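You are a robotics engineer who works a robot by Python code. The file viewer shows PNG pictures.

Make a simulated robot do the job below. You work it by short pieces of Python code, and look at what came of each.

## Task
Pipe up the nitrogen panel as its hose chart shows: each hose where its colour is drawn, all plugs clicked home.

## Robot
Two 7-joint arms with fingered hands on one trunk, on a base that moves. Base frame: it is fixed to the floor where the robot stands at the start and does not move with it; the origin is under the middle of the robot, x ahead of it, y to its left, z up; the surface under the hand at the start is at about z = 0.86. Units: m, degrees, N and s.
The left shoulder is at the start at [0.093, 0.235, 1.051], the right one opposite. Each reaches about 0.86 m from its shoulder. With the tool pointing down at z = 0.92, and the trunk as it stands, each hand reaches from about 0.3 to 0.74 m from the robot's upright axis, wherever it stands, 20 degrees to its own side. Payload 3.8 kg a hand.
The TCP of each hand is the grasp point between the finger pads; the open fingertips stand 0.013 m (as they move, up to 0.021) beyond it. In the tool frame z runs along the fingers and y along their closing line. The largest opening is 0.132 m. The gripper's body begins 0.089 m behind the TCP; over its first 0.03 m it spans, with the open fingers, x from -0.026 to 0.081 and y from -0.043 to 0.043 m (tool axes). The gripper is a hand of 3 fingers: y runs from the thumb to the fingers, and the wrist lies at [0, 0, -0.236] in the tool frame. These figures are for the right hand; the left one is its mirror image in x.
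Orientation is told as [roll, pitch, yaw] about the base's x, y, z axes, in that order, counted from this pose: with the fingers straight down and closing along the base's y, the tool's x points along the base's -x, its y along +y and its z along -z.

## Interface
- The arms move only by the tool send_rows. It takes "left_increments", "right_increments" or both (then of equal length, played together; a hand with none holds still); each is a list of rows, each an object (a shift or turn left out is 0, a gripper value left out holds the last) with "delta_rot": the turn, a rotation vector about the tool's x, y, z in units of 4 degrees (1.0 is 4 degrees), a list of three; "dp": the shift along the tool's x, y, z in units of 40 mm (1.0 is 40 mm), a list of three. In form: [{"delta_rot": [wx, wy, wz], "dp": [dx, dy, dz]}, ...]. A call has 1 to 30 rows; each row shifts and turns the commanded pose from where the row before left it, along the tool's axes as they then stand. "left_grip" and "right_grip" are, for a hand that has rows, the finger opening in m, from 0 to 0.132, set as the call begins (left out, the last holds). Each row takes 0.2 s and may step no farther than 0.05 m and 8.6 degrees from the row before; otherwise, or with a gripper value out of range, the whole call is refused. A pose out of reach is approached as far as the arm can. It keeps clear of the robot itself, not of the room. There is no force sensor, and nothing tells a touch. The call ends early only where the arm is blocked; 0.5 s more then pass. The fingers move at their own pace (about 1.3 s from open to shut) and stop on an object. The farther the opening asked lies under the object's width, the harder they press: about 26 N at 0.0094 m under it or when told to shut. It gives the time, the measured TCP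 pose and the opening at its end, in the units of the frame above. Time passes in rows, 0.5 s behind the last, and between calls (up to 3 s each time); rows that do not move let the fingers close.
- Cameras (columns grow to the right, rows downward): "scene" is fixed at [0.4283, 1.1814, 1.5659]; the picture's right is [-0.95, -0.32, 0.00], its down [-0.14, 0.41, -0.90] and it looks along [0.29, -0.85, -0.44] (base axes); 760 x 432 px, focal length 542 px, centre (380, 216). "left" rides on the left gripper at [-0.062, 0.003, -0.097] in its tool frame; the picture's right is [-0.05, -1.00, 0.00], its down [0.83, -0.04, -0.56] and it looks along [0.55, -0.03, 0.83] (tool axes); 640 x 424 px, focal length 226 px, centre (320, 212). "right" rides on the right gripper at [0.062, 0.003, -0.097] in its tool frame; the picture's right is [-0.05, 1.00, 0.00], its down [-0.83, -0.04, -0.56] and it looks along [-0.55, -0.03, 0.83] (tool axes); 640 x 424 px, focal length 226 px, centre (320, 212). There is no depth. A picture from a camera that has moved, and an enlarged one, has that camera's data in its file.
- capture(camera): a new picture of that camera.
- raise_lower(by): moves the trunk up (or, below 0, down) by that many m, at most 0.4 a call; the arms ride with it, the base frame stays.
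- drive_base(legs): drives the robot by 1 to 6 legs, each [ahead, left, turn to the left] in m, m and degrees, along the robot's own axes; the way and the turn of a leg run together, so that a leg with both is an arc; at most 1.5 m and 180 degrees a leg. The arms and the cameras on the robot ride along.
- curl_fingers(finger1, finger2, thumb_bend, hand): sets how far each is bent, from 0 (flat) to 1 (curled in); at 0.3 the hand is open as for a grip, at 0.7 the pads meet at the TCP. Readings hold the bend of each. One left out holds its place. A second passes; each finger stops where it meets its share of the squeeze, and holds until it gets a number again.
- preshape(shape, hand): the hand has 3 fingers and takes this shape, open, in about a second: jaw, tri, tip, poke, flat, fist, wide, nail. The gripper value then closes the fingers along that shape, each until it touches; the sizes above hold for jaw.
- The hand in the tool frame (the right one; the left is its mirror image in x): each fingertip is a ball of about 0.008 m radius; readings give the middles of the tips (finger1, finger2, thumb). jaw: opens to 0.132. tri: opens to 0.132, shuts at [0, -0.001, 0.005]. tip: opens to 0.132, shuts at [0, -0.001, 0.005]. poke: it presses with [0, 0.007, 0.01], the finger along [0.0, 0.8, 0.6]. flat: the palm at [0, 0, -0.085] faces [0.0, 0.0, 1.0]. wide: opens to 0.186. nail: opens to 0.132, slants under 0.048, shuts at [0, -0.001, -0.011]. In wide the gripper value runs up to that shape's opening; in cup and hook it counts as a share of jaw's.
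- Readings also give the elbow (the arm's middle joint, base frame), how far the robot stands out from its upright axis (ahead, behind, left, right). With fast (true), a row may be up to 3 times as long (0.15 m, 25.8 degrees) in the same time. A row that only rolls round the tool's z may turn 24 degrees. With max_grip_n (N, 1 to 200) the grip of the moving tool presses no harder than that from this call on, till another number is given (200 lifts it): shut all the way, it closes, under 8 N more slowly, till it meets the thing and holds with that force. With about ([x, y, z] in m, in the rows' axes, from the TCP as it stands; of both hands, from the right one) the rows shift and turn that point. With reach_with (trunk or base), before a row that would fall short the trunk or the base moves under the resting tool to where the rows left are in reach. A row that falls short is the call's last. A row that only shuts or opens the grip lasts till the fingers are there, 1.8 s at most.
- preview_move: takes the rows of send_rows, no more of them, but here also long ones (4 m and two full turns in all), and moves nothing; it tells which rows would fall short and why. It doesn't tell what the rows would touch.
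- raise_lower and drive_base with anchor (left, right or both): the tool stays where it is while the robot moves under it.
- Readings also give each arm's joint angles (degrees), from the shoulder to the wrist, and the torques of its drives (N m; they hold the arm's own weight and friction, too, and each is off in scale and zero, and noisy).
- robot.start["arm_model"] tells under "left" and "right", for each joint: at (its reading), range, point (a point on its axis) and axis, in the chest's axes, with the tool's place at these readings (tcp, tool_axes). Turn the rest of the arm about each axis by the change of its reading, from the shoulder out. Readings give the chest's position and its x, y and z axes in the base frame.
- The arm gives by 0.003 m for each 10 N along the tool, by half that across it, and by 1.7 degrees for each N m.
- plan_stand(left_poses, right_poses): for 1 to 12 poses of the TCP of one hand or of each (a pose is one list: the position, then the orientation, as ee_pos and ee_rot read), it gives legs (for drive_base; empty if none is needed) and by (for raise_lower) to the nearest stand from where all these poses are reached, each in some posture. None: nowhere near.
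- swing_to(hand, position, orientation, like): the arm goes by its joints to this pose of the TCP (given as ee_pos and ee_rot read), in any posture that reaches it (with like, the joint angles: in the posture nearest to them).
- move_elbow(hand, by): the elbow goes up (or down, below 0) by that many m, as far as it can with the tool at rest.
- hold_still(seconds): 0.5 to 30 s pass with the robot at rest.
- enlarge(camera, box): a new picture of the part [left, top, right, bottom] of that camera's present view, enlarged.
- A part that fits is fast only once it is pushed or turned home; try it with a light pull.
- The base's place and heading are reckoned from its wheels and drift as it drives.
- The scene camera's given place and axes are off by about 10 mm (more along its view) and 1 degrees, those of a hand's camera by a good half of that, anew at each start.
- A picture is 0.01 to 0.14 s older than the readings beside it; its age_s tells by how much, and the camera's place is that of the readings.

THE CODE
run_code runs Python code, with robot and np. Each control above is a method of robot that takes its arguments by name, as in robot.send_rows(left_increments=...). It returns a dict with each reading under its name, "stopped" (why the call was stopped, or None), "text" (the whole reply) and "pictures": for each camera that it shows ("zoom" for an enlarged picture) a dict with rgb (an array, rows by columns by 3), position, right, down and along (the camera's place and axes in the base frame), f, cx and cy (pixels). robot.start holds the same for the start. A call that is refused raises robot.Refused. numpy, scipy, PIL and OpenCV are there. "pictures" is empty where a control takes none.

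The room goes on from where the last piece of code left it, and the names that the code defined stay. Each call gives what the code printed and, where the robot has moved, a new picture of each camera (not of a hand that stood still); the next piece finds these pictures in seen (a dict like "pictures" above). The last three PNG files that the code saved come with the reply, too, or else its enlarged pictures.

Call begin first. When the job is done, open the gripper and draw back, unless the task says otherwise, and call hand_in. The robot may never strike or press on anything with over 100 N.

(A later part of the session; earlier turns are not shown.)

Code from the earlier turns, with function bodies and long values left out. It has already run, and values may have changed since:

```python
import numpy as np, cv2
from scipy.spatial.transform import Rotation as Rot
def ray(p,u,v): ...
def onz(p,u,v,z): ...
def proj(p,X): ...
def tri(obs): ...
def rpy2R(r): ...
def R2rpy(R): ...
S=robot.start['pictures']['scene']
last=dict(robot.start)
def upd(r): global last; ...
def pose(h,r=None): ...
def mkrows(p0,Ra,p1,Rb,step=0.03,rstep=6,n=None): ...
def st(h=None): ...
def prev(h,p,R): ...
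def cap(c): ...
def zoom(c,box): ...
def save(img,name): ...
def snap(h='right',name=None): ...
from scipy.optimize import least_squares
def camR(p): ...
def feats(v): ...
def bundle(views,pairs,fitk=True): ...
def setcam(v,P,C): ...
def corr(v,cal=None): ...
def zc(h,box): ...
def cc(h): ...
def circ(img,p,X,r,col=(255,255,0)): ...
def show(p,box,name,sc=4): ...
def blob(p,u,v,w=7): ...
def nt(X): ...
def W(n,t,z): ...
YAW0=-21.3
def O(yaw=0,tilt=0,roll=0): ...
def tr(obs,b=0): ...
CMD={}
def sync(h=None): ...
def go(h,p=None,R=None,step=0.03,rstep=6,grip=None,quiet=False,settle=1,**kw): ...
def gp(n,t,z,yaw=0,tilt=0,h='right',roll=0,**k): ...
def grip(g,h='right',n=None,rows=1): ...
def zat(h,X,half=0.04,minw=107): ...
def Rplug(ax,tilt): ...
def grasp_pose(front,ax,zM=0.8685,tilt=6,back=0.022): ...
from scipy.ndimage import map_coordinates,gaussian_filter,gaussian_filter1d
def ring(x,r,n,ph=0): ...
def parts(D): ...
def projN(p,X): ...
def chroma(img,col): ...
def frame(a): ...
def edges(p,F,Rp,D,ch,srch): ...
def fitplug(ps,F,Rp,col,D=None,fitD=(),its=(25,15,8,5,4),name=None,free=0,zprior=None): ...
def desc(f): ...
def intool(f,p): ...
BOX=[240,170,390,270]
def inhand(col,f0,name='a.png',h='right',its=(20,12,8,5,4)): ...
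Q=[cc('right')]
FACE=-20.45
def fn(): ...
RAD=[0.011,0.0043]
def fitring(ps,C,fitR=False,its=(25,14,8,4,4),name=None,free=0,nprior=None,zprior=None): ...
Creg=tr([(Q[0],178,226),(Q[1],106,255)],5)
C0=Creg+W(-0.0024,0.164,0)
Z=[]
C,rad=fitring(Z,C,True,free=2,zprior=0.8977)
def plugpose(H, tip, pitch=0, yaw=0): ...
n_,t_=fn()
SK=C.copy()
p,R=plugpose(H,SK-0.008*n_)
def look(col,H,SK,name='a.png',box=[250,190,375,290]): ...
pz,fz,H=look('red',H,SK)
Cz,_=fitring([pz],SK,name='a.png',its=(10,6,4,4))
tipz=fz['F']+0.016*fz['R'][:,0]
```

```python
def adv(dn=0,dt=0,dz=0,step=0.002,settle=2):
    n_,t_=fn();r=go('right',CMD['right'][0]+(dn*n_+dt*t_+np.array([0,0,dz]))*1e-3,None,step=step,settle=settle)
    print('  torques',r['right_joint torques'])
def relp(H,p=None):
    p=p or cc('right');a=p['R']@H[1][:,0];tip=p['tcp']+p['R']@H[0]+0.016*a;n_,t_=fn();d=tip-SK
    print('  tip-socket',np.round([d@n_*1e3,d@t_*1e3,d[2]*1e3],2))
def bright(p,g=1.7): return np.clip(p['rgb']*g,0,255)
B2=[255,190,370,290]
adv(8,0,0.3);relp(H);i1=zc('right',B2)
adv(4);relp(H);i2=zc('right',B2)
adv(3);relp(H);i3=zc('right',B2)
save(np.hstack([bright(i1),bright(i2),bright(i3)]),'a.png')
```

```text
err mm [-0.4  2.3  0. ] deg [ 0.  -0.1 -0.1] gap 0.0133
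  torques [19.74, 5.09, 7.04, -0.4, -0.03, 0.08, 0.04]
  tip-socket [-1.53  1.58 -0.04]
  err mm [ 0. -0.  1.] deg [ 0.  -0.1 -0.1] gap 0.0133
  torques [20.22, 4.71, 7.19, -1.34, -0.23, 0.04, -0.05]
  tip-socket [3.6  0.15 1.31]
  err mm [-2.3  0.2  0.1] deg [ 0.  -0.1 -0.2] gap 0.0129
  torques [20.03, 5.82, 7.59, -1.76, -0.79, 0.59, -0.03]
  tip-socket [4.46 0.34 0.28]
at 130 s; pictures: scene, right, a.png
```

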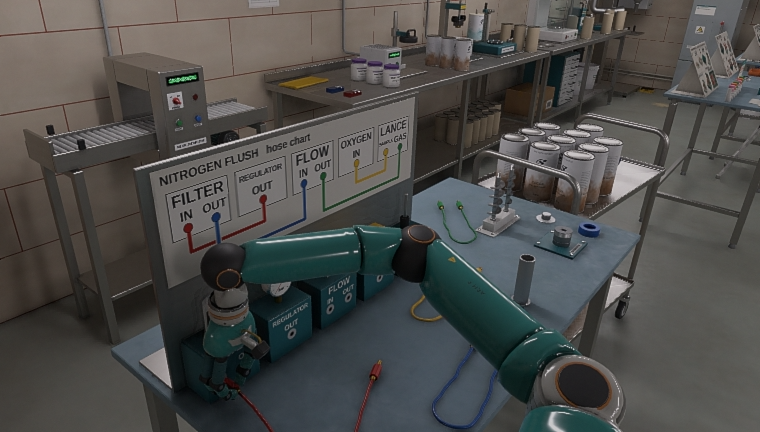

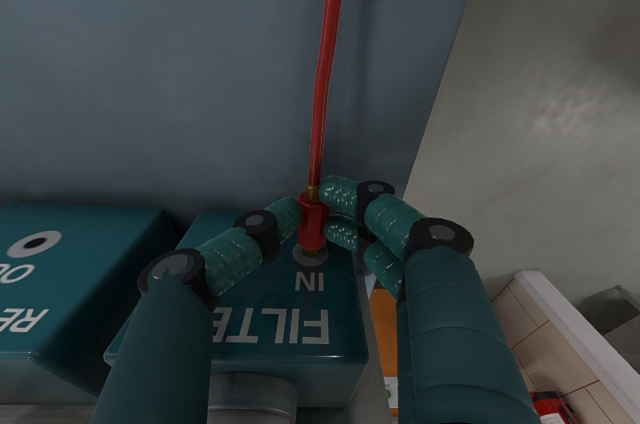

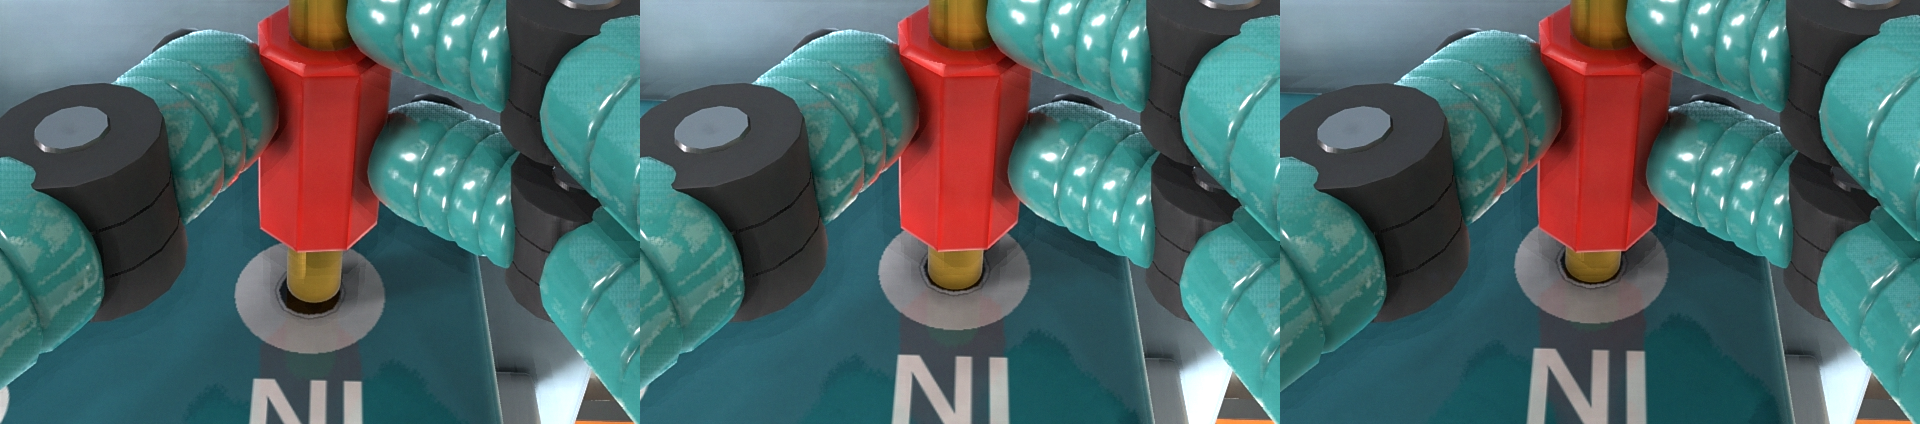

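```python
def jac(h,r=None):
    r=r or last;m=robot.start['arm_model'][h];q=np.radians(np.array(r[h+'_joint angles'])-m['at'])
    Rr=np.eye(3);tt=np.zeros(3);AX=[];PT=[]
    for i in range(7):
        a=Rr@np.array(m['axis'][i]);p=Rr@np.array(m['point'][i])+tt;AX.append(a);PT.append(p)
        Ri=Rot.from_rotvec(a*q[i]).as_matrix();Rr=Ri@Rr;tt=Ri@(tt-p)+p
    tcp=Rr@np.array(m['tcp'])+tt;Cx=np.array(r['chest axes']).T
    J=np.array([Cx@np.cross(a,tcp-p) for a,p in zip(AX,PT)])
    return J,Cx@tcp+r['chest position']
print(jac('right')[1],last['right_ee_pos'])
def force(t0,h='right'):
    J,_=jac(h);w=1/np.array([0.8,0.6,0.5,0.6,0.1,0.1,0.1]);d=np.array(last[h+'_joint torques'])-t0
    Fv=np.linalg.lstsq(J*w[:,None],d*w,rcond=None)[0];n_,t_=fn();return np.round([Fv@n_,Fv@t_,Fv[2]],1)
T0=np.array([19.74,5.09,7.04,-0.7,-0.03,0.05,0.0])
print(force(T0))
def push(steps,T0,fmax=30,name='a.png'):
    ims=[]
    for s in steps:
        adv(*s) if isinstance(s,tuple) else adv(s)
        Fv=force(T0);print('  F on plug (n,t,z)',Fv);p=zc('right',B2);relp(H,p);ims.append(bright(p)[:,140:500])
        if abs(Fv[0])>fmax: break
    save(np.hstack(ims[-4:]),name)
push([2,2,2],T0,20)
```

```text
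[0.8594 0.5982 0.905 ] [0.8579, 0.5979, 0.9064]
[3.9 0.3 0.5]
  err mm [-2.   0.5  0.8] deg [ 0.  -0.1 -0.1] gap 0.0126
  torques [20.28, 4.66, 7.42, -1.98, -0.72, 0.36, -0.02]
  F on plug (n,t,z) [ 3.1 -0.1  0.4]
  tip-socket [7.15 0.19 0.74]
  err mm [-2.5 -0.2  1.3] deg [ 0.  -0.1 -0.1] gap 0.0126
  torques [19.99, 5.63, 7.21, -2.02, -0.77, 0.47, -0.01]
  F on plug (n,t,z) [ 3.6 -0.1  0.1]
  tip-socket [8.23 0.21 1.26]
  err mm [-3.   0.1  0.2] deg [ 0.1 -0.   0.2] gap 0.0125
  torques [20.02, 6.32, 7.24, -3.02, -1.25, 0.51, 0.04]
  F on plug (n,t,z) [ 5.5 -1.   0.5]
  tip-socket [9.65 0.12 0.79]
at 132 s; pictures: scene, right, a.png
```

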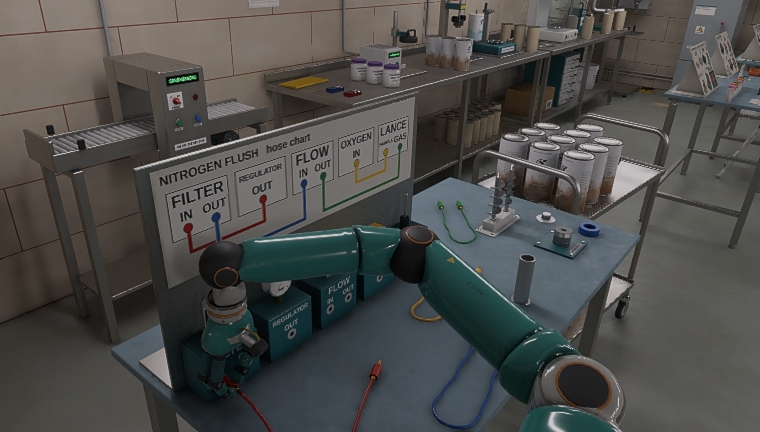

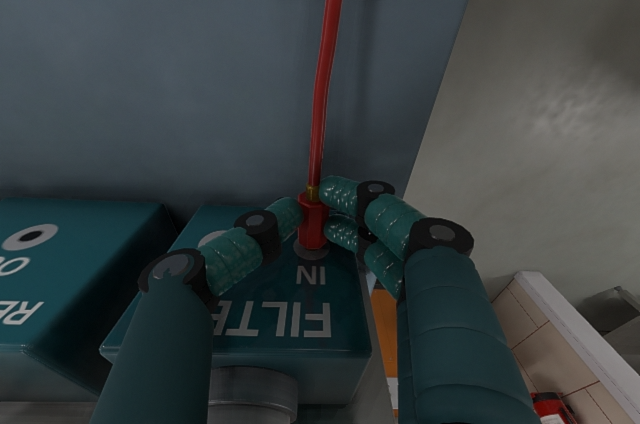

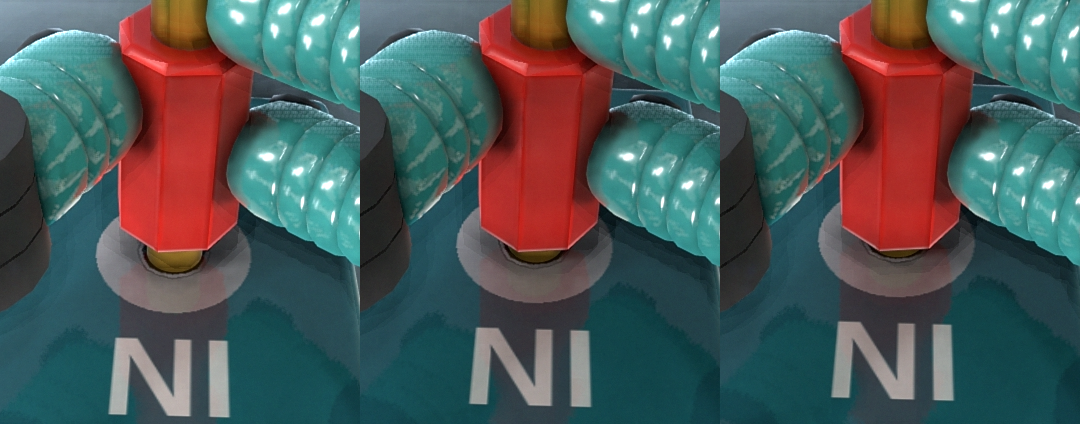

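```python
push([2,2,2,2],T0,25)
save(np.clip(zoom('scene',[185,350,275,410])['rgb']*2.0,0,255),'b.png')
```

```text
err mm [-5.4  0.4  0.8] deg [0.1 0.2 0.3] gap 0.0125
  torques [20.6, 7.23, 7.17, -3.12, -1.9, 1.11, 0.06]
  F on plug (n,t,z) [ 9.1 -0.5  0.3]
  tip-socket [9.84 0.61 0.83]
  err mm [-5.6  0.4  0.8] deg [0.2 0.3 0.2] gap 0.0125
  torques [19.86, 6.47, 6.94, -4.08, -2.17, 1.56, 0.04]
  F on plug (n,t,z) [11.2  0.6 -1.6]
  tip-socket [11.37 -0.16  0.97]
  err mm [-4.  -0.   1.2] deg [0.2 0.4 0.1] gap 0.0125
  torques [21.08, 6.09, 7.08, -3.88, -2.12, 1.56, 0.05]
  F on plug (n,t,z) [10.9  0.6 -0.4]
  tip-socket [14.5   0.45  1.38]
  err mm [-5.8  1.   0.4] deg [0.1 0.4 0.1] gap 0.0125
  torques [21.81, 6.86, 7.68, -3.45, -2.14, 1.64, 0.06]
  F on plug (n,t,z) [11.1  0.7  1.3]
  tip-socket [15.38  0.89  0.54]
at 135 s; pictures: scene, right, a.png, b.png
```

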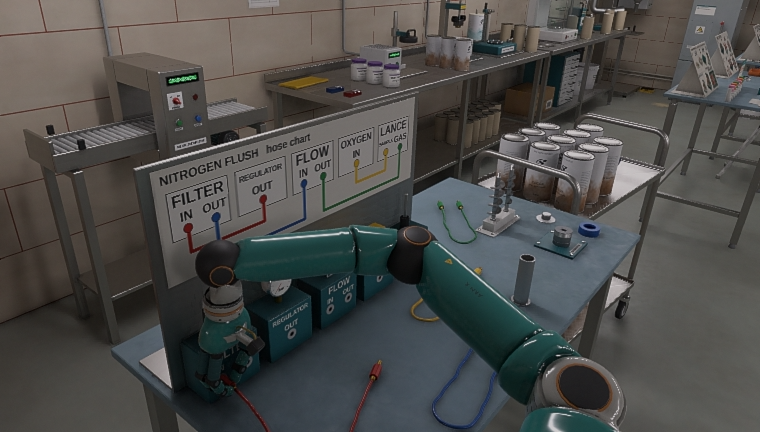

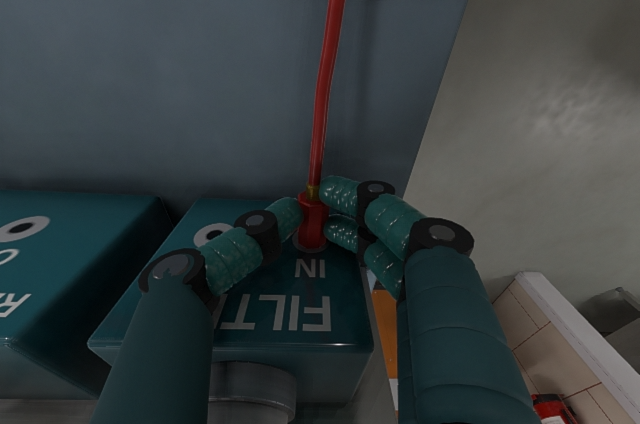

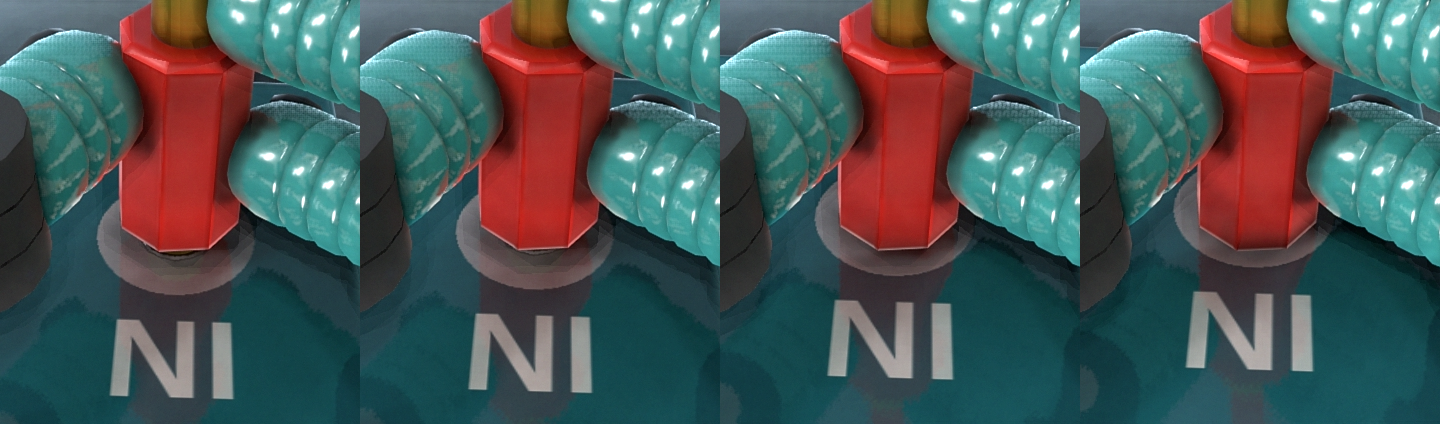

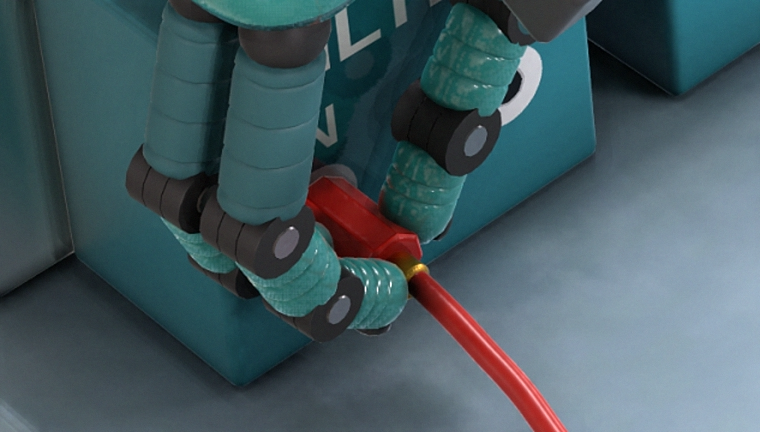

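```python
push([2,2,2],T0,19)
save(np.clip(zoom('scene',[185,350,275,410])['rgb']*2.0,0,255),'b.png')
```

```text
err mm [-7.7  0.9  0.6] deg [0.  0.5 0.1] gap 0.0125
  torques [21.84, 7.03, 7.61, -4.65, -2.71, 2.28, 0.02]
  F on plug (n,t,z) [14.7  1.6  0.5]
  tip-socket [15.52  0.86  0.62]
OFF [-9.4307  0.8452  0.6105] time: 136.4
left_ee_pos: [0.8449, 1.028, 1.0603]
left_ee_rot: [0.2, -10.1, -21.1]
left_finger_gap: 0.132
left_shape: jaw
left_bend: [0.3, 0.3, 0.3]
left_fingertips: [[-0.0119, 0.0736, 0.0049], [0.0118, 0.0742, 0.0054], [-0.0002, -0.0746, 0.0046]]
left_joint angles: [120.6, 99.9, -51.4, 114.3, -67.0,
Traceback (most recent call last):
  File "code33", line 1, in <module>
    push([2,2,2],T0,19)
    ~~~~^^^^^^^^^^^^^^^
  File "code31", line 20, in push
    adv(*s) if isinstance(s,tuple) else adv(s)
                                        ~~~^^^
  File "code30", line 3, in adv
    n_,t_=fn();r=go('right',CMD['right'][0]+(dn*n_+dt*t_+np.array([0,0,dz]))*1e-3,None,step=step,settle=settle)
                 ~~^^^^^^^^^^^^^^^^^^^^^^^^^^^^^^^^^^^^^^^^^^^^^^^^^^^^^^^^^^^^^^^^^^^^^^^^^^^^^^^^^^^^^^^^^^^^
  File "code15", line 21, in go
    raise RuntimeError('move fell short')
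RuntimeError: move fell short
at 136 s; pictures: scene, 207_zoom.png
```

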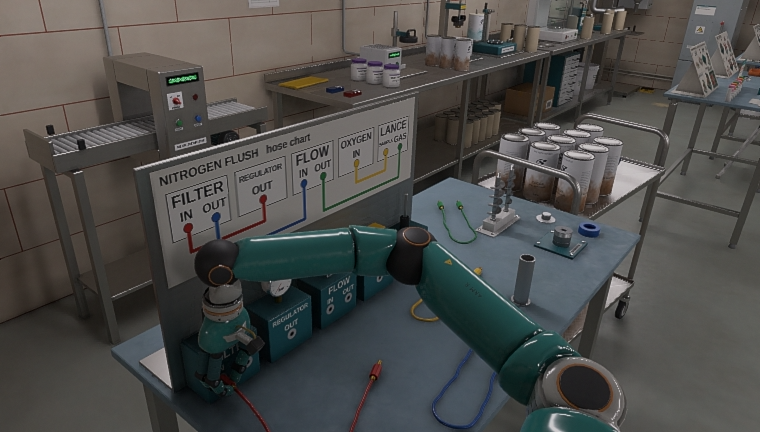

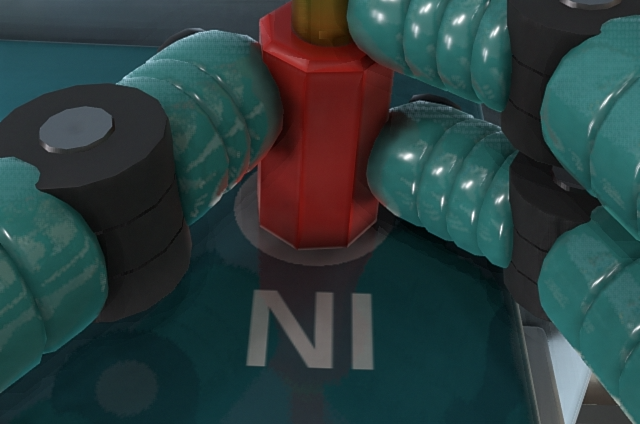

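```python
print(force(T0))
CMD['right']=(pose('right')[0]-W(-9.4307,0.8452,0.6105)*1e-3,R)
def go(h,p=None,R=None,step=0.03,rstep=6,grip=None,quiet=False,settle=1,tol=8,**kw):
    p0,Ra=CMD[h]
    p=p0 if p is None else np.array(p,float)
    R=Ra if R is None else (np.array(R) if np.shape(R)==(3,3) else rpy2R(R))
    rows=mkrows(p0,Ra,p,R,step,rstep)+[{}]*settle
    for i in range(0,len(rows),30):
        a={h+'_increments':rows[i:i+30]}
        if grip is not None: a[h+'_grip']=grip
        r=upd(robot.send_rows(**a,**kw))
        if r['stopped']: break
    CMD[h]=(p,R)
    p1,R1=pose(h)
    e=(p1-p)*1000;de=np.degrees(Rot.from_matrix(R1@R.T).as_rotvec())
    if r['stopped'] or np.linalg.norm(e)>tol:
        print('OFF',nt(e),r['stopped'],[l for l in r['text'].split('\n') if 'short' in l or 'reach' in l])
        if r['stopped']: CMD[h]=(p1,R1)
        raise RuntimeError('move fell short')
    if not quiet: print('  err mm',np.round(nt(e),1),'deg',np.round(nt(de),1),'gap',last[h+'_finger_gap'])
    return r
def adv(dn=0,dt=0,dz=0,step=0.002,settle=2):
    n_,t_=fn();r=go('right',CMD['right'][0]+(dn*n_+dt*t_+np.array([0,0,dz]))*1e-3,None,step=step,settle=settle,tol=18)
def gapmeas(col,H,name=None):
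    p=zc('right',[240,180,400,286]);f=fitplug([p],p['tcp']+p['R']@H[0],p['R']@H[1],col,its=(10,6,4),name=name)
    Cz,_=fitring([p],SK,its=(10,6,4,4),zprior=f['F'][2]);d=f['F']-Cz;n_,t_=fn();print('body front - ring',np.round([d@n_*1e3,d@t_*1e3,d[2]*1e3],2),desc(f))
gapmeas('red',H)
push([-6,-3,-2,-2],T0,30)
gapmeas('red',H)
```

```text
[20.2  2.6  0.2]
ring [0.6153 0.87   0.8984] rad [11.21  4.53] n [20] med 0.16 
body front - ring [ 0.2   0.23 -0.17] front [0.6155 0.8702 0.8983] yaw 0.29 pitch(up) -1.84 roll -5.2 n 78 med 0.74
  err mm [-3.9  1.   0.6] deg [0.1 0.1 0.1] gap 0.0125
  F on plug (n,t,z) [ 7.3  2.  -0.3]
  tip-socket [15.34  1.1   0.98]
  err mm [ 0.4 -0.8  1. ] deg [ 0.1 -0.2  0.1] gap 0.0127
  F on plug (n,t,z) [-2.1 -1.7  0. ]
  tip-socket [15.57 -0.83  0.97]
  err mm [ 2.  -0.9  0.7] deg [ 0.1 -0.2 -0.1] gap 0.0126
  F on plug (n,t,z) [-7.  -0.6  0.2]
  tip-socket [15.4  -0.62  1.1 ]
  err mm [ 1.9 -0.7  0.6] deg [ 0.1 -0.4 -0.2] gap 0.0127
  F on plug (n,t,z) [-10.9  -1.2   0.1]
  tip-socket [14.07 -0.69  0.79]
ring [0.6154 0.8697 0.8978] rad [11.21  4.53] n [25] med 0.19 
body front - ring [-0.21  0.02 -0.17] front [0.6152 0.8697 0.8976] yaw 1.12 pitch(up) -0.36 roll -7.5 n 80 med 0.68
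at 140 s; pictures: scene, a.png
```

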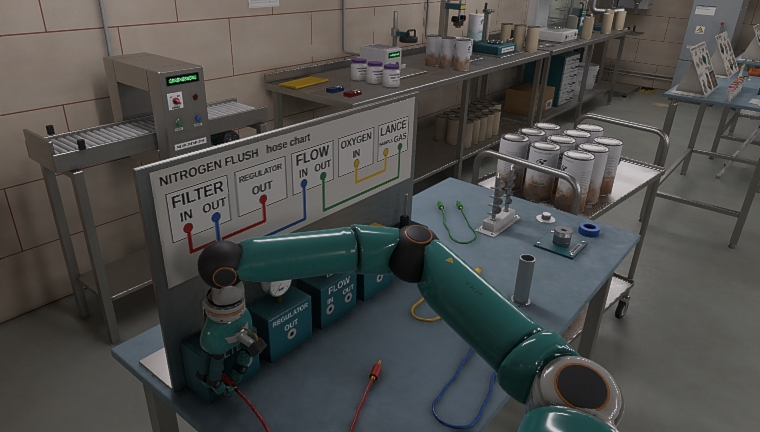

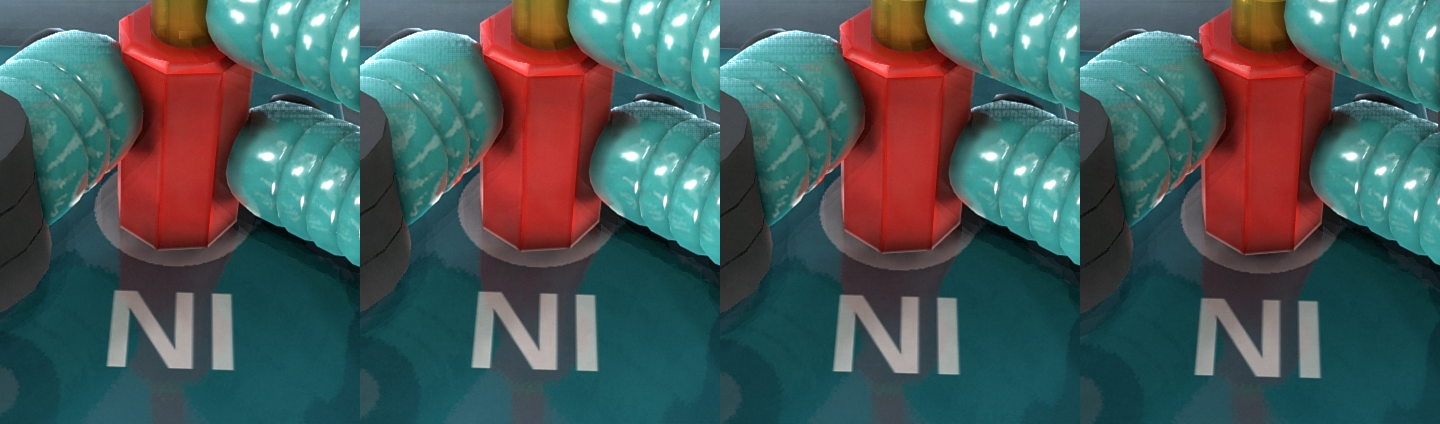

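```python
push([6,4,3],T0,17)
adv(-7.5);print(force(T0))
grip(0.028,rows=2)
p=zc('right',B2);save(bright(p),'a.png')
gapmeas('red',H)
adv(-6,0,2)
go('right',CMD['right'][0]+W(-0.02,0,0.07),None,step=0.015)
save(np.clip(zoom('scene',[185,350,275,410])['rgb']*2.0,0,255),'b.png')
```

```text
err mm [-3.7 -0.4  0.6] deg [ 0. -0.  0.] gap 0.0127
  F on plug (n,t,z) [ 1.4  1.3 -0.2]
  tip-socket [14.72 -0.45  0.34]
  err mm [-5.9  1.3  1.1] deg [ 0.2  0.3 -0. ] gap 0.0129
  F on plug (n,t,z) [10.8  1.3 -1.3]
  tip-socket [15.55  0.9   0.62]
  err mm [-8.4  0.3  1. ] deg [-0.1  0.7  0. ] gap 0.0129
  F on plug (n,t,z) [20.7  3.7 -2.3]
  tip-socket [16.11  0.15  0.76]
  err mm [-1.5 -0.1  0.1] deg [ 0.1 -0.1 -0. ] gap 0.0129
[ 3.   2.4 -2. ]
gap 0.0286 [[0.0119, 0.0213, 0.0055], [-0.0122, 0.0232, 0.0048], [0.0001, -0.023, 0.0035]] [0.61, 0.61, 0.61]
ring [0.6164 0.8701 0.8984] rad [11.21  4.53] n [33] med 0.19 
body front - ring [-0.17  0.15  0.1 ] front [0.6163 0.8702 0.8985] yaw 0.41 pitch(up) -1.60 roll -11.5 n 109 med 0.36
  err mm [-2.9 -0.3  0.1] deg [ 0.1 -0.1 -0. ] gap 0.0285
  err mm [-2.2 -0.9  0.3] deg [ 0.1 -0.1 -0. ] gap 0.0285
at 148 s; pictures: scene, right, a.png, b.png
```

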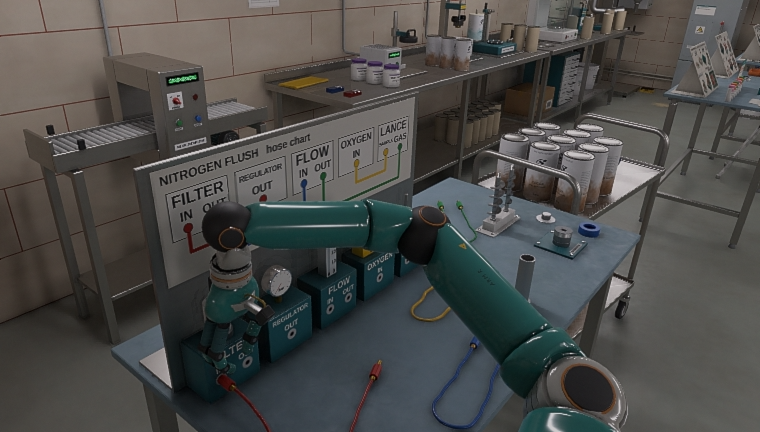

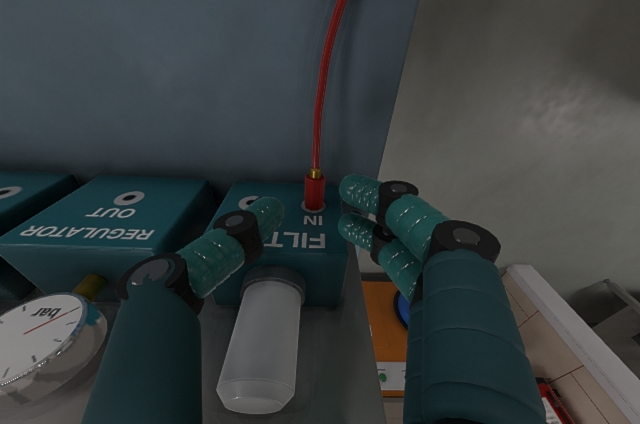

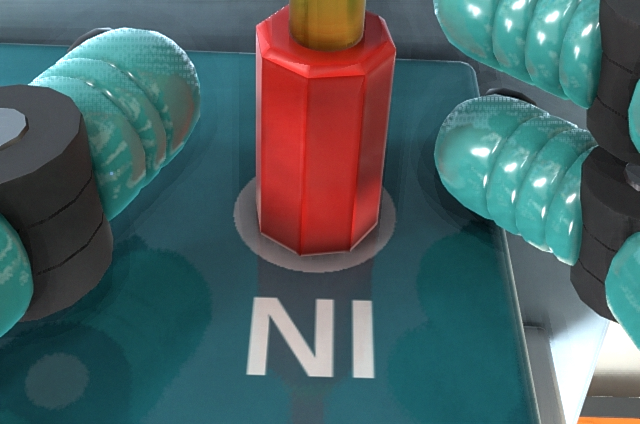

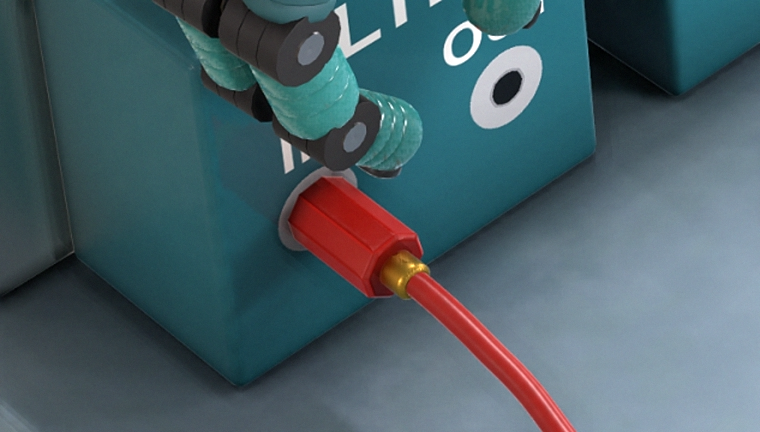

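```python
sync()
a=onz(S,381,361,0.866);b=onz(S,375,379,0.866);print(nt(a),nt(b))
gp(0.50,0.75,0.99,-30,6)
gp(0.46,0.63,0.96,-65,6,grip=0.03,settle=3)
P=cc('right')
```

```text
[0.4855 0.6352 0.866 ] [0.4629 0.6795 0.866 ]
  err mm [0.6 0.8 0. ] deg [-0.1  0.3 -0. ] gap 0.0285
right nt [0.5006 0.7508 0.99  ] rot [ -0.2  -5.8 -30. ] q [136.3, 72.0, -81.7, 103.8, 108.1, -96.7, 2.3]
  err mm [2.3 1.6 1.4] deg [-0.   0.1 -0.1] gap 0.0302
right nt [0.4623 0.6316 0.9614] rot [ -0.1  -6.  -65.1] q [134.5, 91.4, -86.2, 113.7, 106.5, -96.9, 26.4]
at 153 s; pictures: scene, right
```

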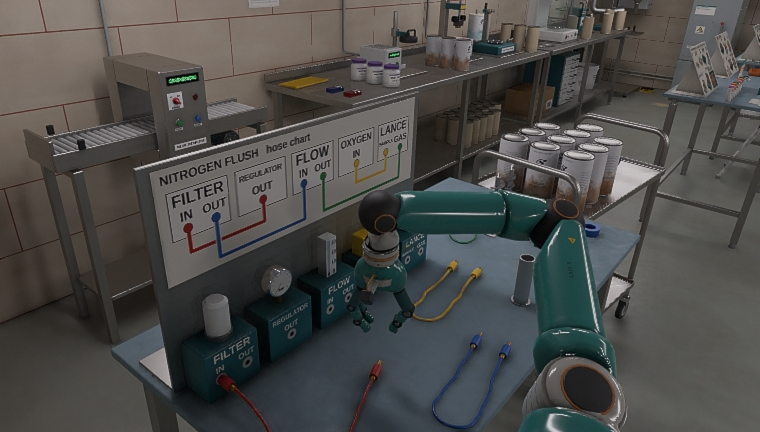

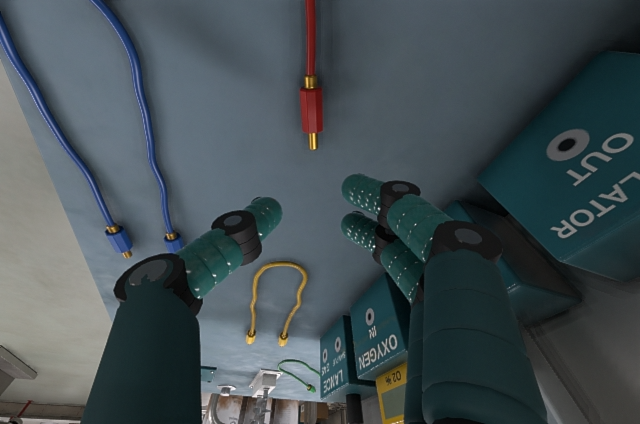

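```python
ZA=0.866
def locate(P,tipuv,rearuv,col):
    a=onz(P,*tipuv,ZA);b=onz(P,*rearuv,ZA);ax=(a-b)/np.linalg.norm(a-b);F=(a+b)/2+0.011*ax
    print('len',np.linalg.norm(a-b))
    z=zat('right',F-0.01*ax,0.04);f=fitplug([z],F,frame(ax),col,zprior=ZA,name='a.png');print(desc(f));return f
def approach(f,col,back=0.0215,tilt=5,g=0.03):
    pg,Rg=grasp_pose(f['F'],f['R'][:,0],zM=0.8695,tilt=tilt,back=back)
    go('right',pg+[0,0,0.05],Rg,grip=g)
    go('right',pg+[0,0,0.014],Rg,step=0.012,settle=3)
    z=zat('right',f['F']-0.01*f['R'][:,0],0.04);f=fitplug([z],f['F'],f['R'],col,zprior=ZA,name='a.png');print(desc(f))
    pg,Rg=grasp_pose(f['F'],f['R'][:,0],zM=0.8695,tilt=tilt,back=back)
    e=CMD['right'][0]-z['tcp'];e[2]=0
    go('right',pg+0.5*e,Rg,step=0.004,settle=2)
    z=zc('right',BOX);f=fitplug([z],f['F'],f['R'],col,name='a.png',its=(14,8,5,4));print(desc(f));Hh=intool(f,z)
    return f,Hh
f=locate(P,(313,148),(310,77),'red')
f,H=approach(f,'red')
```

```text
len 0.05182692803932054
front [0.4569 0.6406 0.8662] yaw -66.23 pitch(up) -0.07 roll -0.4 n 139 med 0.26
  err mm [0.3 0.4 0. ] deg [-0.3  0.3  0.3] gap 0.0302
  err mm [-0.5  0.5  0.6] deg [-0.3  0.2  0.4] gap 0.0302
front [0.4562 0.639  0.8663] yaw -66.33 pitch(up) 0.15 roll -1.0 n 112 med 0.22
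  err mm [1.5 1.3 1. ] deg [-0.3  0.1  0.4] gap 0.0301
front [0.4558 0.64   0.8656] yaw -66.35 pitch(up) 0.14 roll -0.5 n 147 med 0.16
in tool: front [-20.4  -0.8  11.4] tip [-36.3  -1.   12.8] yaw -0.43 nose-down 5.03
at 156 s; pictures: scene, right, a.png
```

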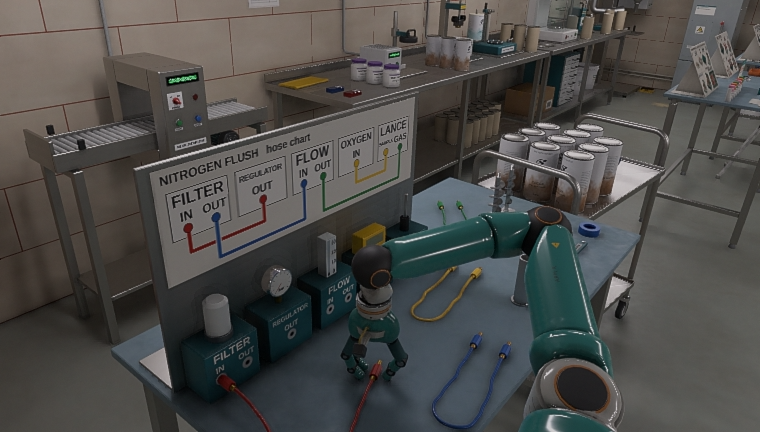

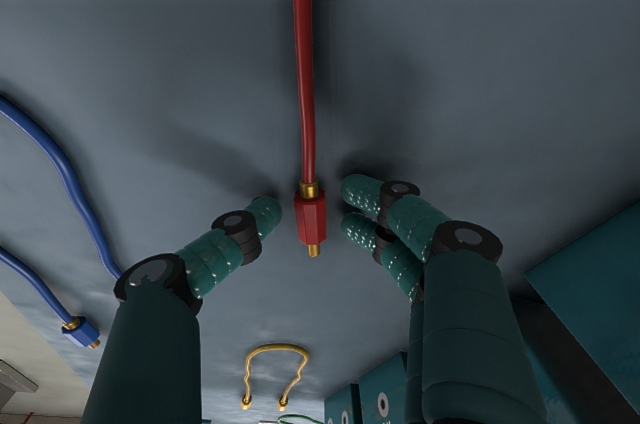

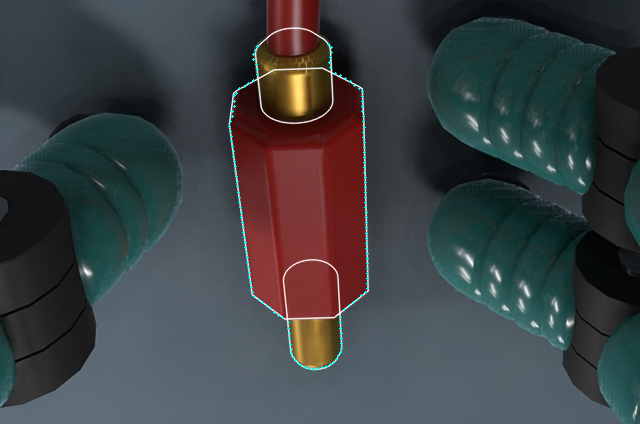

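```python
def take(f,H,col,want=-0.021):
    a=f['R'][:,0].copy();a[2]=0
    go('right',CMD['right'][0]+a*(want-H[0][0])+[0,0,-0.0015],None,settle=2)
    grip(0.0,rows=4)
    go('right',CMD['right'][0]+[0,0,0.012],None,step=0.004)
    go('right',CMD['right'][0]+[0,0,0.03],None,step=0.012)
    H0=(H[0]+[want-H[0][0]-0.001,-0.001,-0.0007],Rot.from_rotvec([0,0,np.radians(5)]).as_matrix()@H[1])
    return inhand(col,H0)
H=take(f,H,'red')
gp(0.50,0.68,0.925,-30,5,step=0.015)
gp(0.545,0.705,0.912,5,4,step=0.015,settle=3)
save(zoom('scene',[200,300,420,432])['rgb'],'b.png')
```

```text
err mm [1.4 1.  0.8] deg [-0.3  0.1  0.1] gap 0.0306
gap 0.0106 [[0.0119, 0.013, 0.0044], [-0.0126, 0.0144, 0.0048], [0.0001, -0.0116, 0.0032]] [0.67, 0.67, 0.67]
  err mm [1.1 1.5 0.6] deg [-0.2  0.2  0.3] gap 0.0106
  err mm [ 1.   0.5 -1.5] deg [-0.2  0.2  0.4] gap 0.0106
front [0.4559 0.638  0.9057] yaw -73.61 pitch(up) 0.86 roll -3.2 n 114 med 0.28 gap 0.0106
in tool: front [-22.2  -1.   10.6] tip [-38.   -3.2  11.8] yaw -7.68 nose-down 4.27
  err mm [2.3 0.3 0.9] deg [-0.1  0.2  0.2] gap 0.0106
right nt [0.5023 0.6803 0.9259] rot [ -0.2  -4.9 -29.8] q [129.6, 82.4, -87.0, 109.3, 103.3, -88.6, -5.4]
  err mm [0.9 0.5 0.4] deg [-0.2  0.3  0.2] gap 0.0106
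right nt [0.5459 0.7055 0.9124] rot [-0.2 -3.7  5.2] q [125.9, 74.8, -85.2, 98.3, 102.9, -86.6, -44.2]
at 165 s; pictures: scene, right, a.png, b.png
```

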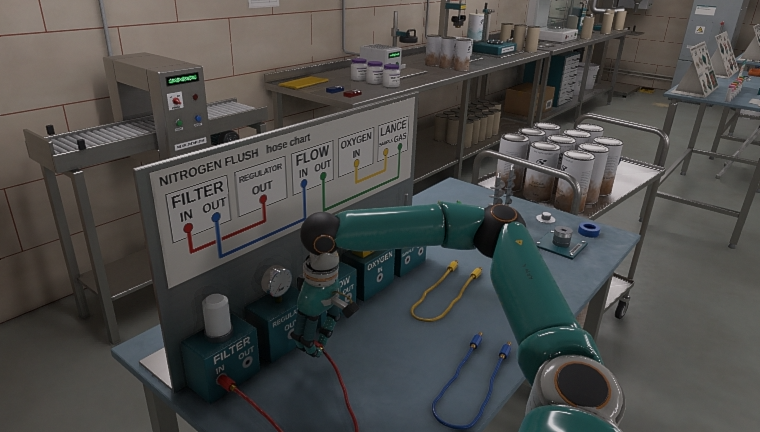

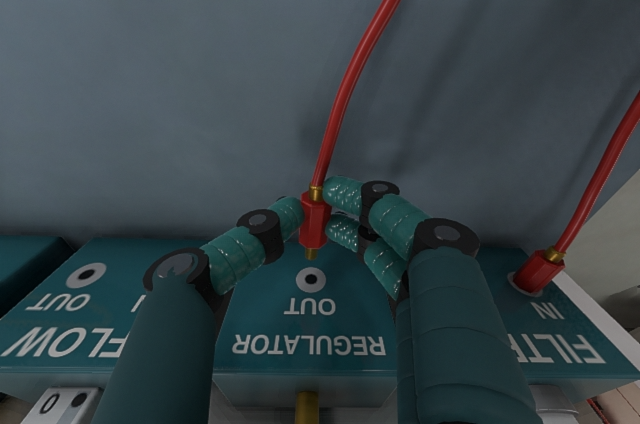

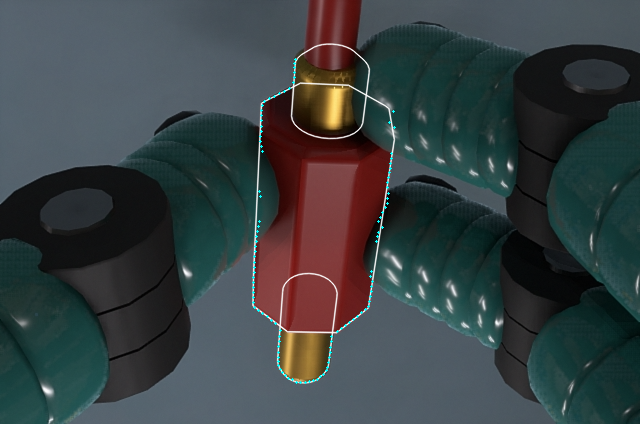

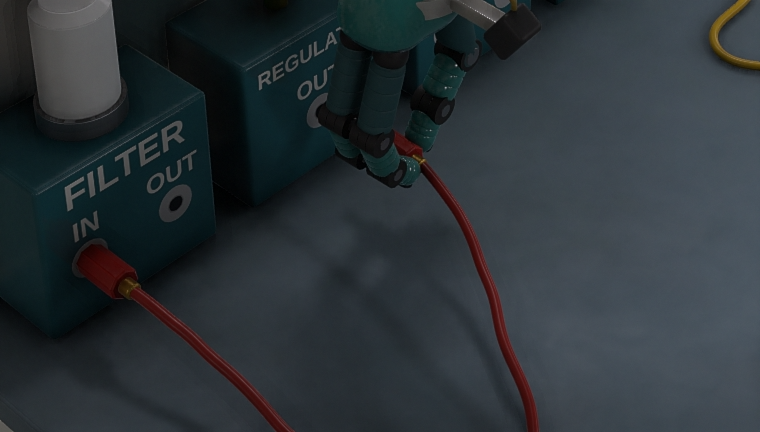

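```python
ZS=0.8978
def findsock(uv):
    P=cc('right');C=onz(P,*blob(P,*uv,7),ZS);z=zat('right',C,0.025);C,_=fitring([z],C,zprior=ZS);return C
def relmeas(col,H,SK,name='a.png'):
    p=zc('right',[240,180,400,286]);f=fitplug([p],p['tcp']+p['R']@H[0],p['R']@H[1],col,its=(14,8,5,4),name=name);H2=intool(f,p)
    Cz,_=fitring([p],SK,its=(12,8,4,4));n_,t_=fn();a=f['R'][:,0];d=f['F']+0.016*a-Cz
    d=np.array([d@n_,d@t_,d[2]])*1e3;yaw=np.degrees(np.arctan2(a@t_,a@n_));pit=np.degrees(np.arcsin(a[2]))
    print('REL tip-socket',d.round(2),'yaw',round(yaw,1),'pitch',round(pit,1),'n',f['n'],round(f['med'],2));return d,H2
def align(col,H,SK):
    H=inhand(col,H,None);n_,t_=fn()
    p,R=plugpose(H,SK-0.012*n_);print(R2rpy(R)-[0,0,YAW0]);go('right',p,R,step=0.006,settle=3)
    d,H=relmeas(col,H,SK)
    adv(-5-d[0],-d[1],-d[2]+0.2,settle=3)
    d,H=relmeas(col,H,SK)
    return d,H
SK=findsock((311,279))
d,H=align('red',H,SK)
```

```text
ring [0.6187 0.7066 0.8968] rad [11.21  4.53] n [144] med 0.3 
front [0.5689 0.7065 0.9046] yaw -2.36 pitch(up) -1.34 roll -0.4 n 106 med 0.41 gap 0.0106
in tool: front [-21.4  -1.    9.6] tip [-37.2  -3.1  11. ] yaw -7.68 nose-down 5.08
[ 0.     -5.1269  8.4956]
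  err mm [0.8 0.4 0.2] deg [-0.1 -0.2  0.1] gap 0.0106
in tool: front [-21.2  -1.    9.4] tip [-37.   -3.1  10.9] yaw -7.64 nose-down 5.51
ring [0.6189 0.7075 0.8967] rad [11.21  4.53] n [135] med 0.21 
REL tip-socket [-11.45   0.03   0.17] yaw 0.1 pitch -0.3 n 99 0.37
  err mm [-0.3  0.4  0.7] deg [-0.1 -0.2  0.1] gap 0.0106
in tool: front [-21.   -0.9   9.2] tip [-36.8  -3.1  10.9] yaw -7.59 nose-down 5.96
ring [0.6181 0.7073 0.8974] rad [11.21  4.53] n [114] med 0.18 
REL tip-socket [-5.58 -0.06  0.14] yaw 0.1 pitch -0.7 n 99 0.52
at 168 s; pictures: scene, right, a.png
```

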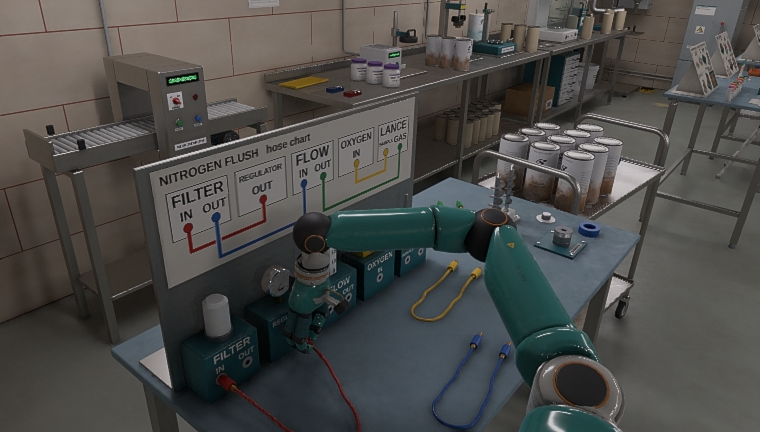

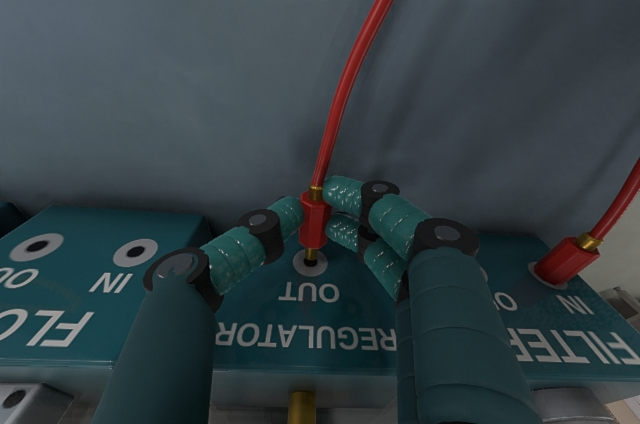

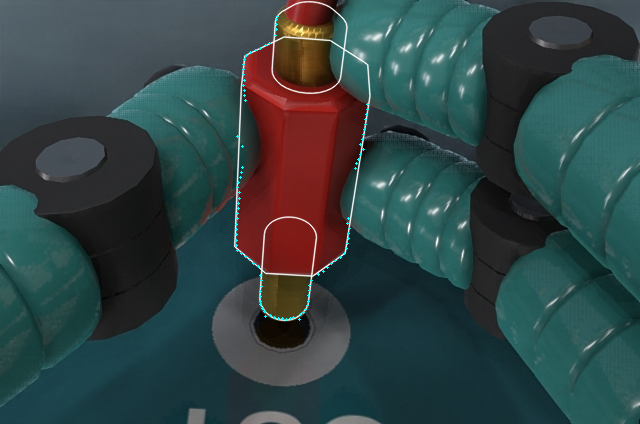

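```python
def base_torque():
    return np.array(last['right_joint torques'])
def insert(col,H,SK,d,fend=19):
    adv(-d[0]-2,-0.7*d[1],0);T0=base_torque();ims=[];n_,t_=fn()
    for i in range(22):
        adv(2.5 if i<9 else 2,settle=1);Fv=force(T0);p=zc('right',B2)
        a=p['R']@H[1][:,0];dd=p['tcp']+p['R']@H[0]+0.016*a-SK;dep=dd@n_*1e3
        print('   depth',round(dep,1),'lat',round(dd@t_*1e3,1),round(dd[2]*1e3,1),'F',Fv);ims.append(bright(p,1.4)[:,160:480])
        if Fv[0]>fend or (dep<3 and Fv[0]>9): break
    k=np.unique(np.linspace(1,len(ims)-1,5).round().astype(int));save(np.hstack([ims[i] for i in k]),'a.png')
    gapmeas(col,H)
    return T0
T0=insert('red',H,SK,d)
```

```text
err mm [ 0.8 -0.1  0.6] deg [-0.1 -0.2  0.1] gap 0.0106
  err mm [-0.2 -1.1  1. ] deg [-0.1 -0.1  0.1] gap 0.0108
   depth -0.1 lat -0.0 1.1 F [ 1.5  0.4 -0.3]
  err mm [-1.3  0.8  1.9] deg [-0.1 -0.2  0.1] gap 0.0108
   depth 2.2 lat 0.3 2.3 F [ 2.   0.3 -0.7]
  err mm [-1.3  0.7  0.6] deg [-0.1 -0.1  0.1] gap 0.0108
   depth 3.9 lat 0.8 0.8 F [ 5.1  0.4 -0.7]
  err mm [-0.1  0.8  0.8] deg [-0.1 -0.1  0.1] gap 0.0108
   depth 8.5 lat 1.0 0.8 F [ 4.8  0.1 -0.9]
  err mm [-0.3  0.1  0.1] deg [-0.2  0.1  0.2] gap 0.0108
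   depth 9.4 lat 0.4 0.5 F [ 6.7 -0.1 -0.1]
  err mm [-2.9  0.   0.7] deg [0.  0.3 0.3] gap 0.0108
   depth 9.6 lat -0.0 0.4 F [10.5  0.5 -1.2]
  err mm [-4.9 -0.3  0.7] deg [-0.2  0.5  0.2] gap 0.0108
   depth 11.0 lat 0.2 0.4 F [14.5  1.  -2.3]
  err mm [-4.2 -0.6  1.6] deg [-0.1  0.4  0.3] gap 0.0108
   depth 13.7 lat -0.0 1.1 F [12.3  0.5 -2.6]
  err mm [-5.7 -0.1  1.1] deg [-0.2  0.5  0.5] gap 0.0104
   depth 15.1 lat 0.6 0.8 F [14.7  0.1 -2.9]
  err mm [-7.3 -0.1  1.2] deg [-0.2  0.7  0.4] gap 0.0104
   depth 15.2 lat 0.4 0.5 F [19.   0.  -2.4]
  err mm [-9.  -0.3  1.9] deg [-0.1  0.8  0.4] gap 0.0104
   depth 15.4 lat 0.8 1.7 F [24.2  0.5 -2.8]
ring [0.6186 0.7073 0.8977] rad [11.21  4.53] n [30] med 0.12 
body front - ring [0.6  0.12 0.03] front [0.6192 0.7074 0.8978] yaw 0.48 pitch(up) 5.22 roll -2.0 n 82 med 0.86
at 177 s; pictures: scene, right, a.png
```

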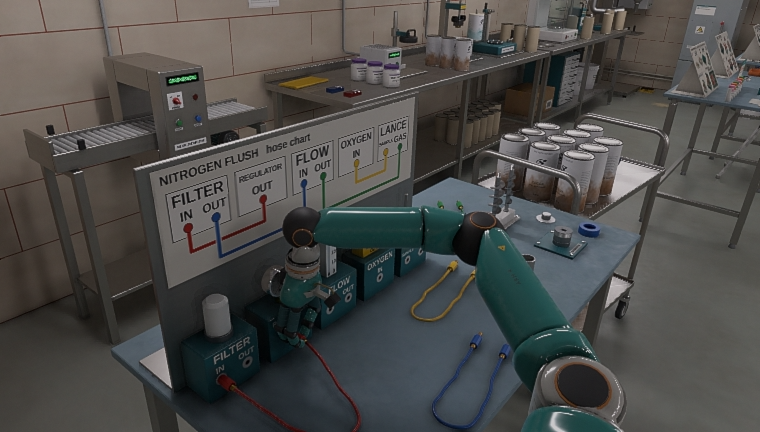

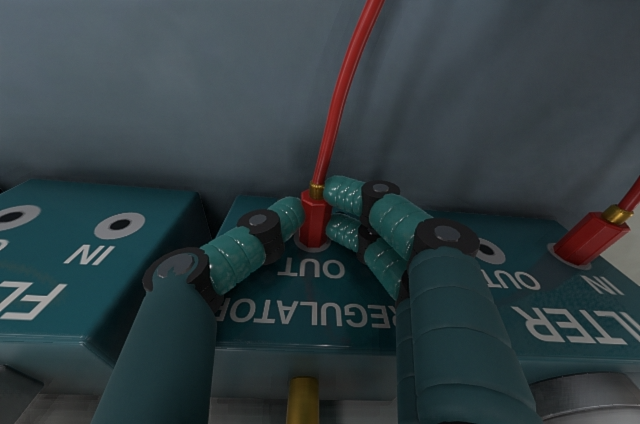

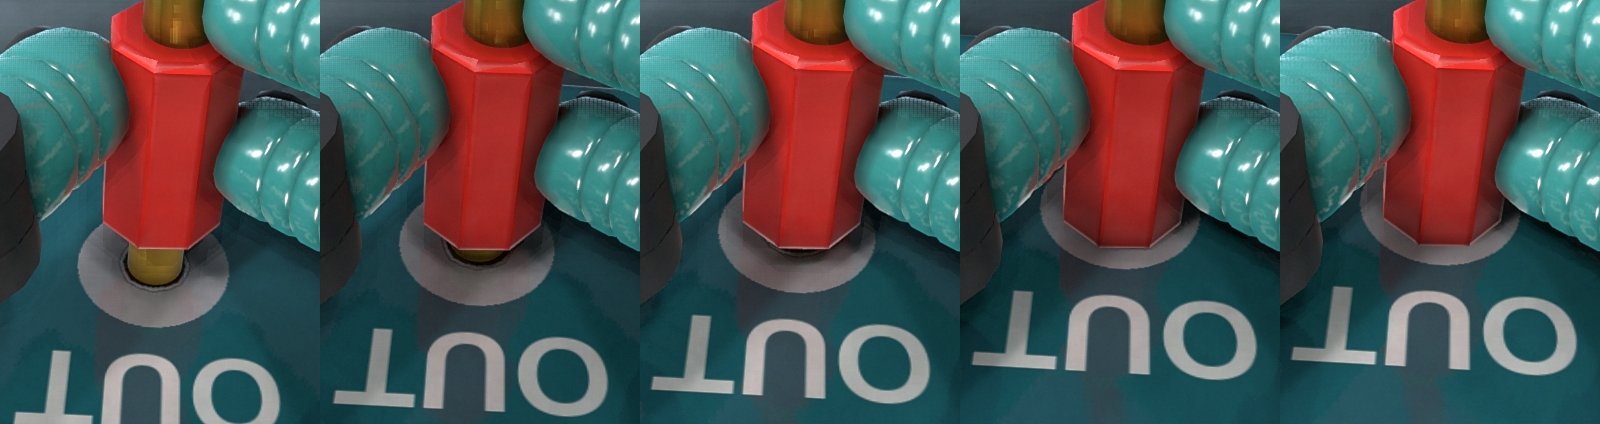

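```python
def relax(T0):
    for i in range(4):
        Fv=force(T0)
        if abs(Fv[0])<3.5: break
        adv(-Fv[0]/2.5)
    print('F',force(T0))
def seatcheck(col,SK,name='a.png',rolls=(0,15,-15)):
    n_,t_=fn();p=zat('right',SK-0.018*n_,0.027);best=None
    for ro in rolls:
        f=fitplug([p],SK,frame(n_)@Rot.from_rotvec([np.radians(ro),0,0]).as_matrix(),col,its=(16,10,6,4,4))
        if best is None or f['med']/f['n']**2<best['med']/best['n']**2: best=f
    f=fitplug([p],best['F'],best['R'],col,its=(4,),name=name)
    Cz,_=fitring([p],f['F'],its=(10,6,4,4),zprior=f['F'][2]);d=f['F']-Cz
    print('SEAT body front - ring',np.round([d@n_*1e3,d@t_*1e3,d[2]*1e3],2),desc(f));return f
relax(T0)
grip(0.028,rows=2)
adv(-4,0,1)
seatcheck('red',SK);
```

```text
err mm [-1.2  1.5  1.7] deg [-0.   0.1  0.3] gap 0.0104
F [ 2.9 -0.6 -1.8]
gap 0.0291 [[0.012, 0.022, 0.0056], [-0.0114, 0.0217, 0.0044], [-0.0003, -0.0235, 0.0041]] [0.61, 0.62, 0.61]
  err mm [ 0.6 -0.6  0.7] deg [-0.1  0.1  0.2] gap 0.0288
ring [0.6186 0.7063 0.8976] rad [11.21  4.53] n [49] med 0.22 
SEAT body front - ring [-0.91  0.03  0.72] front [0.6177 0.7064 0.8983] yaw 0.89 pitch(up) -0.97 roll -3.9 n 116 med 0.39
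at 181 s; pictures: scene, right, a.png
```

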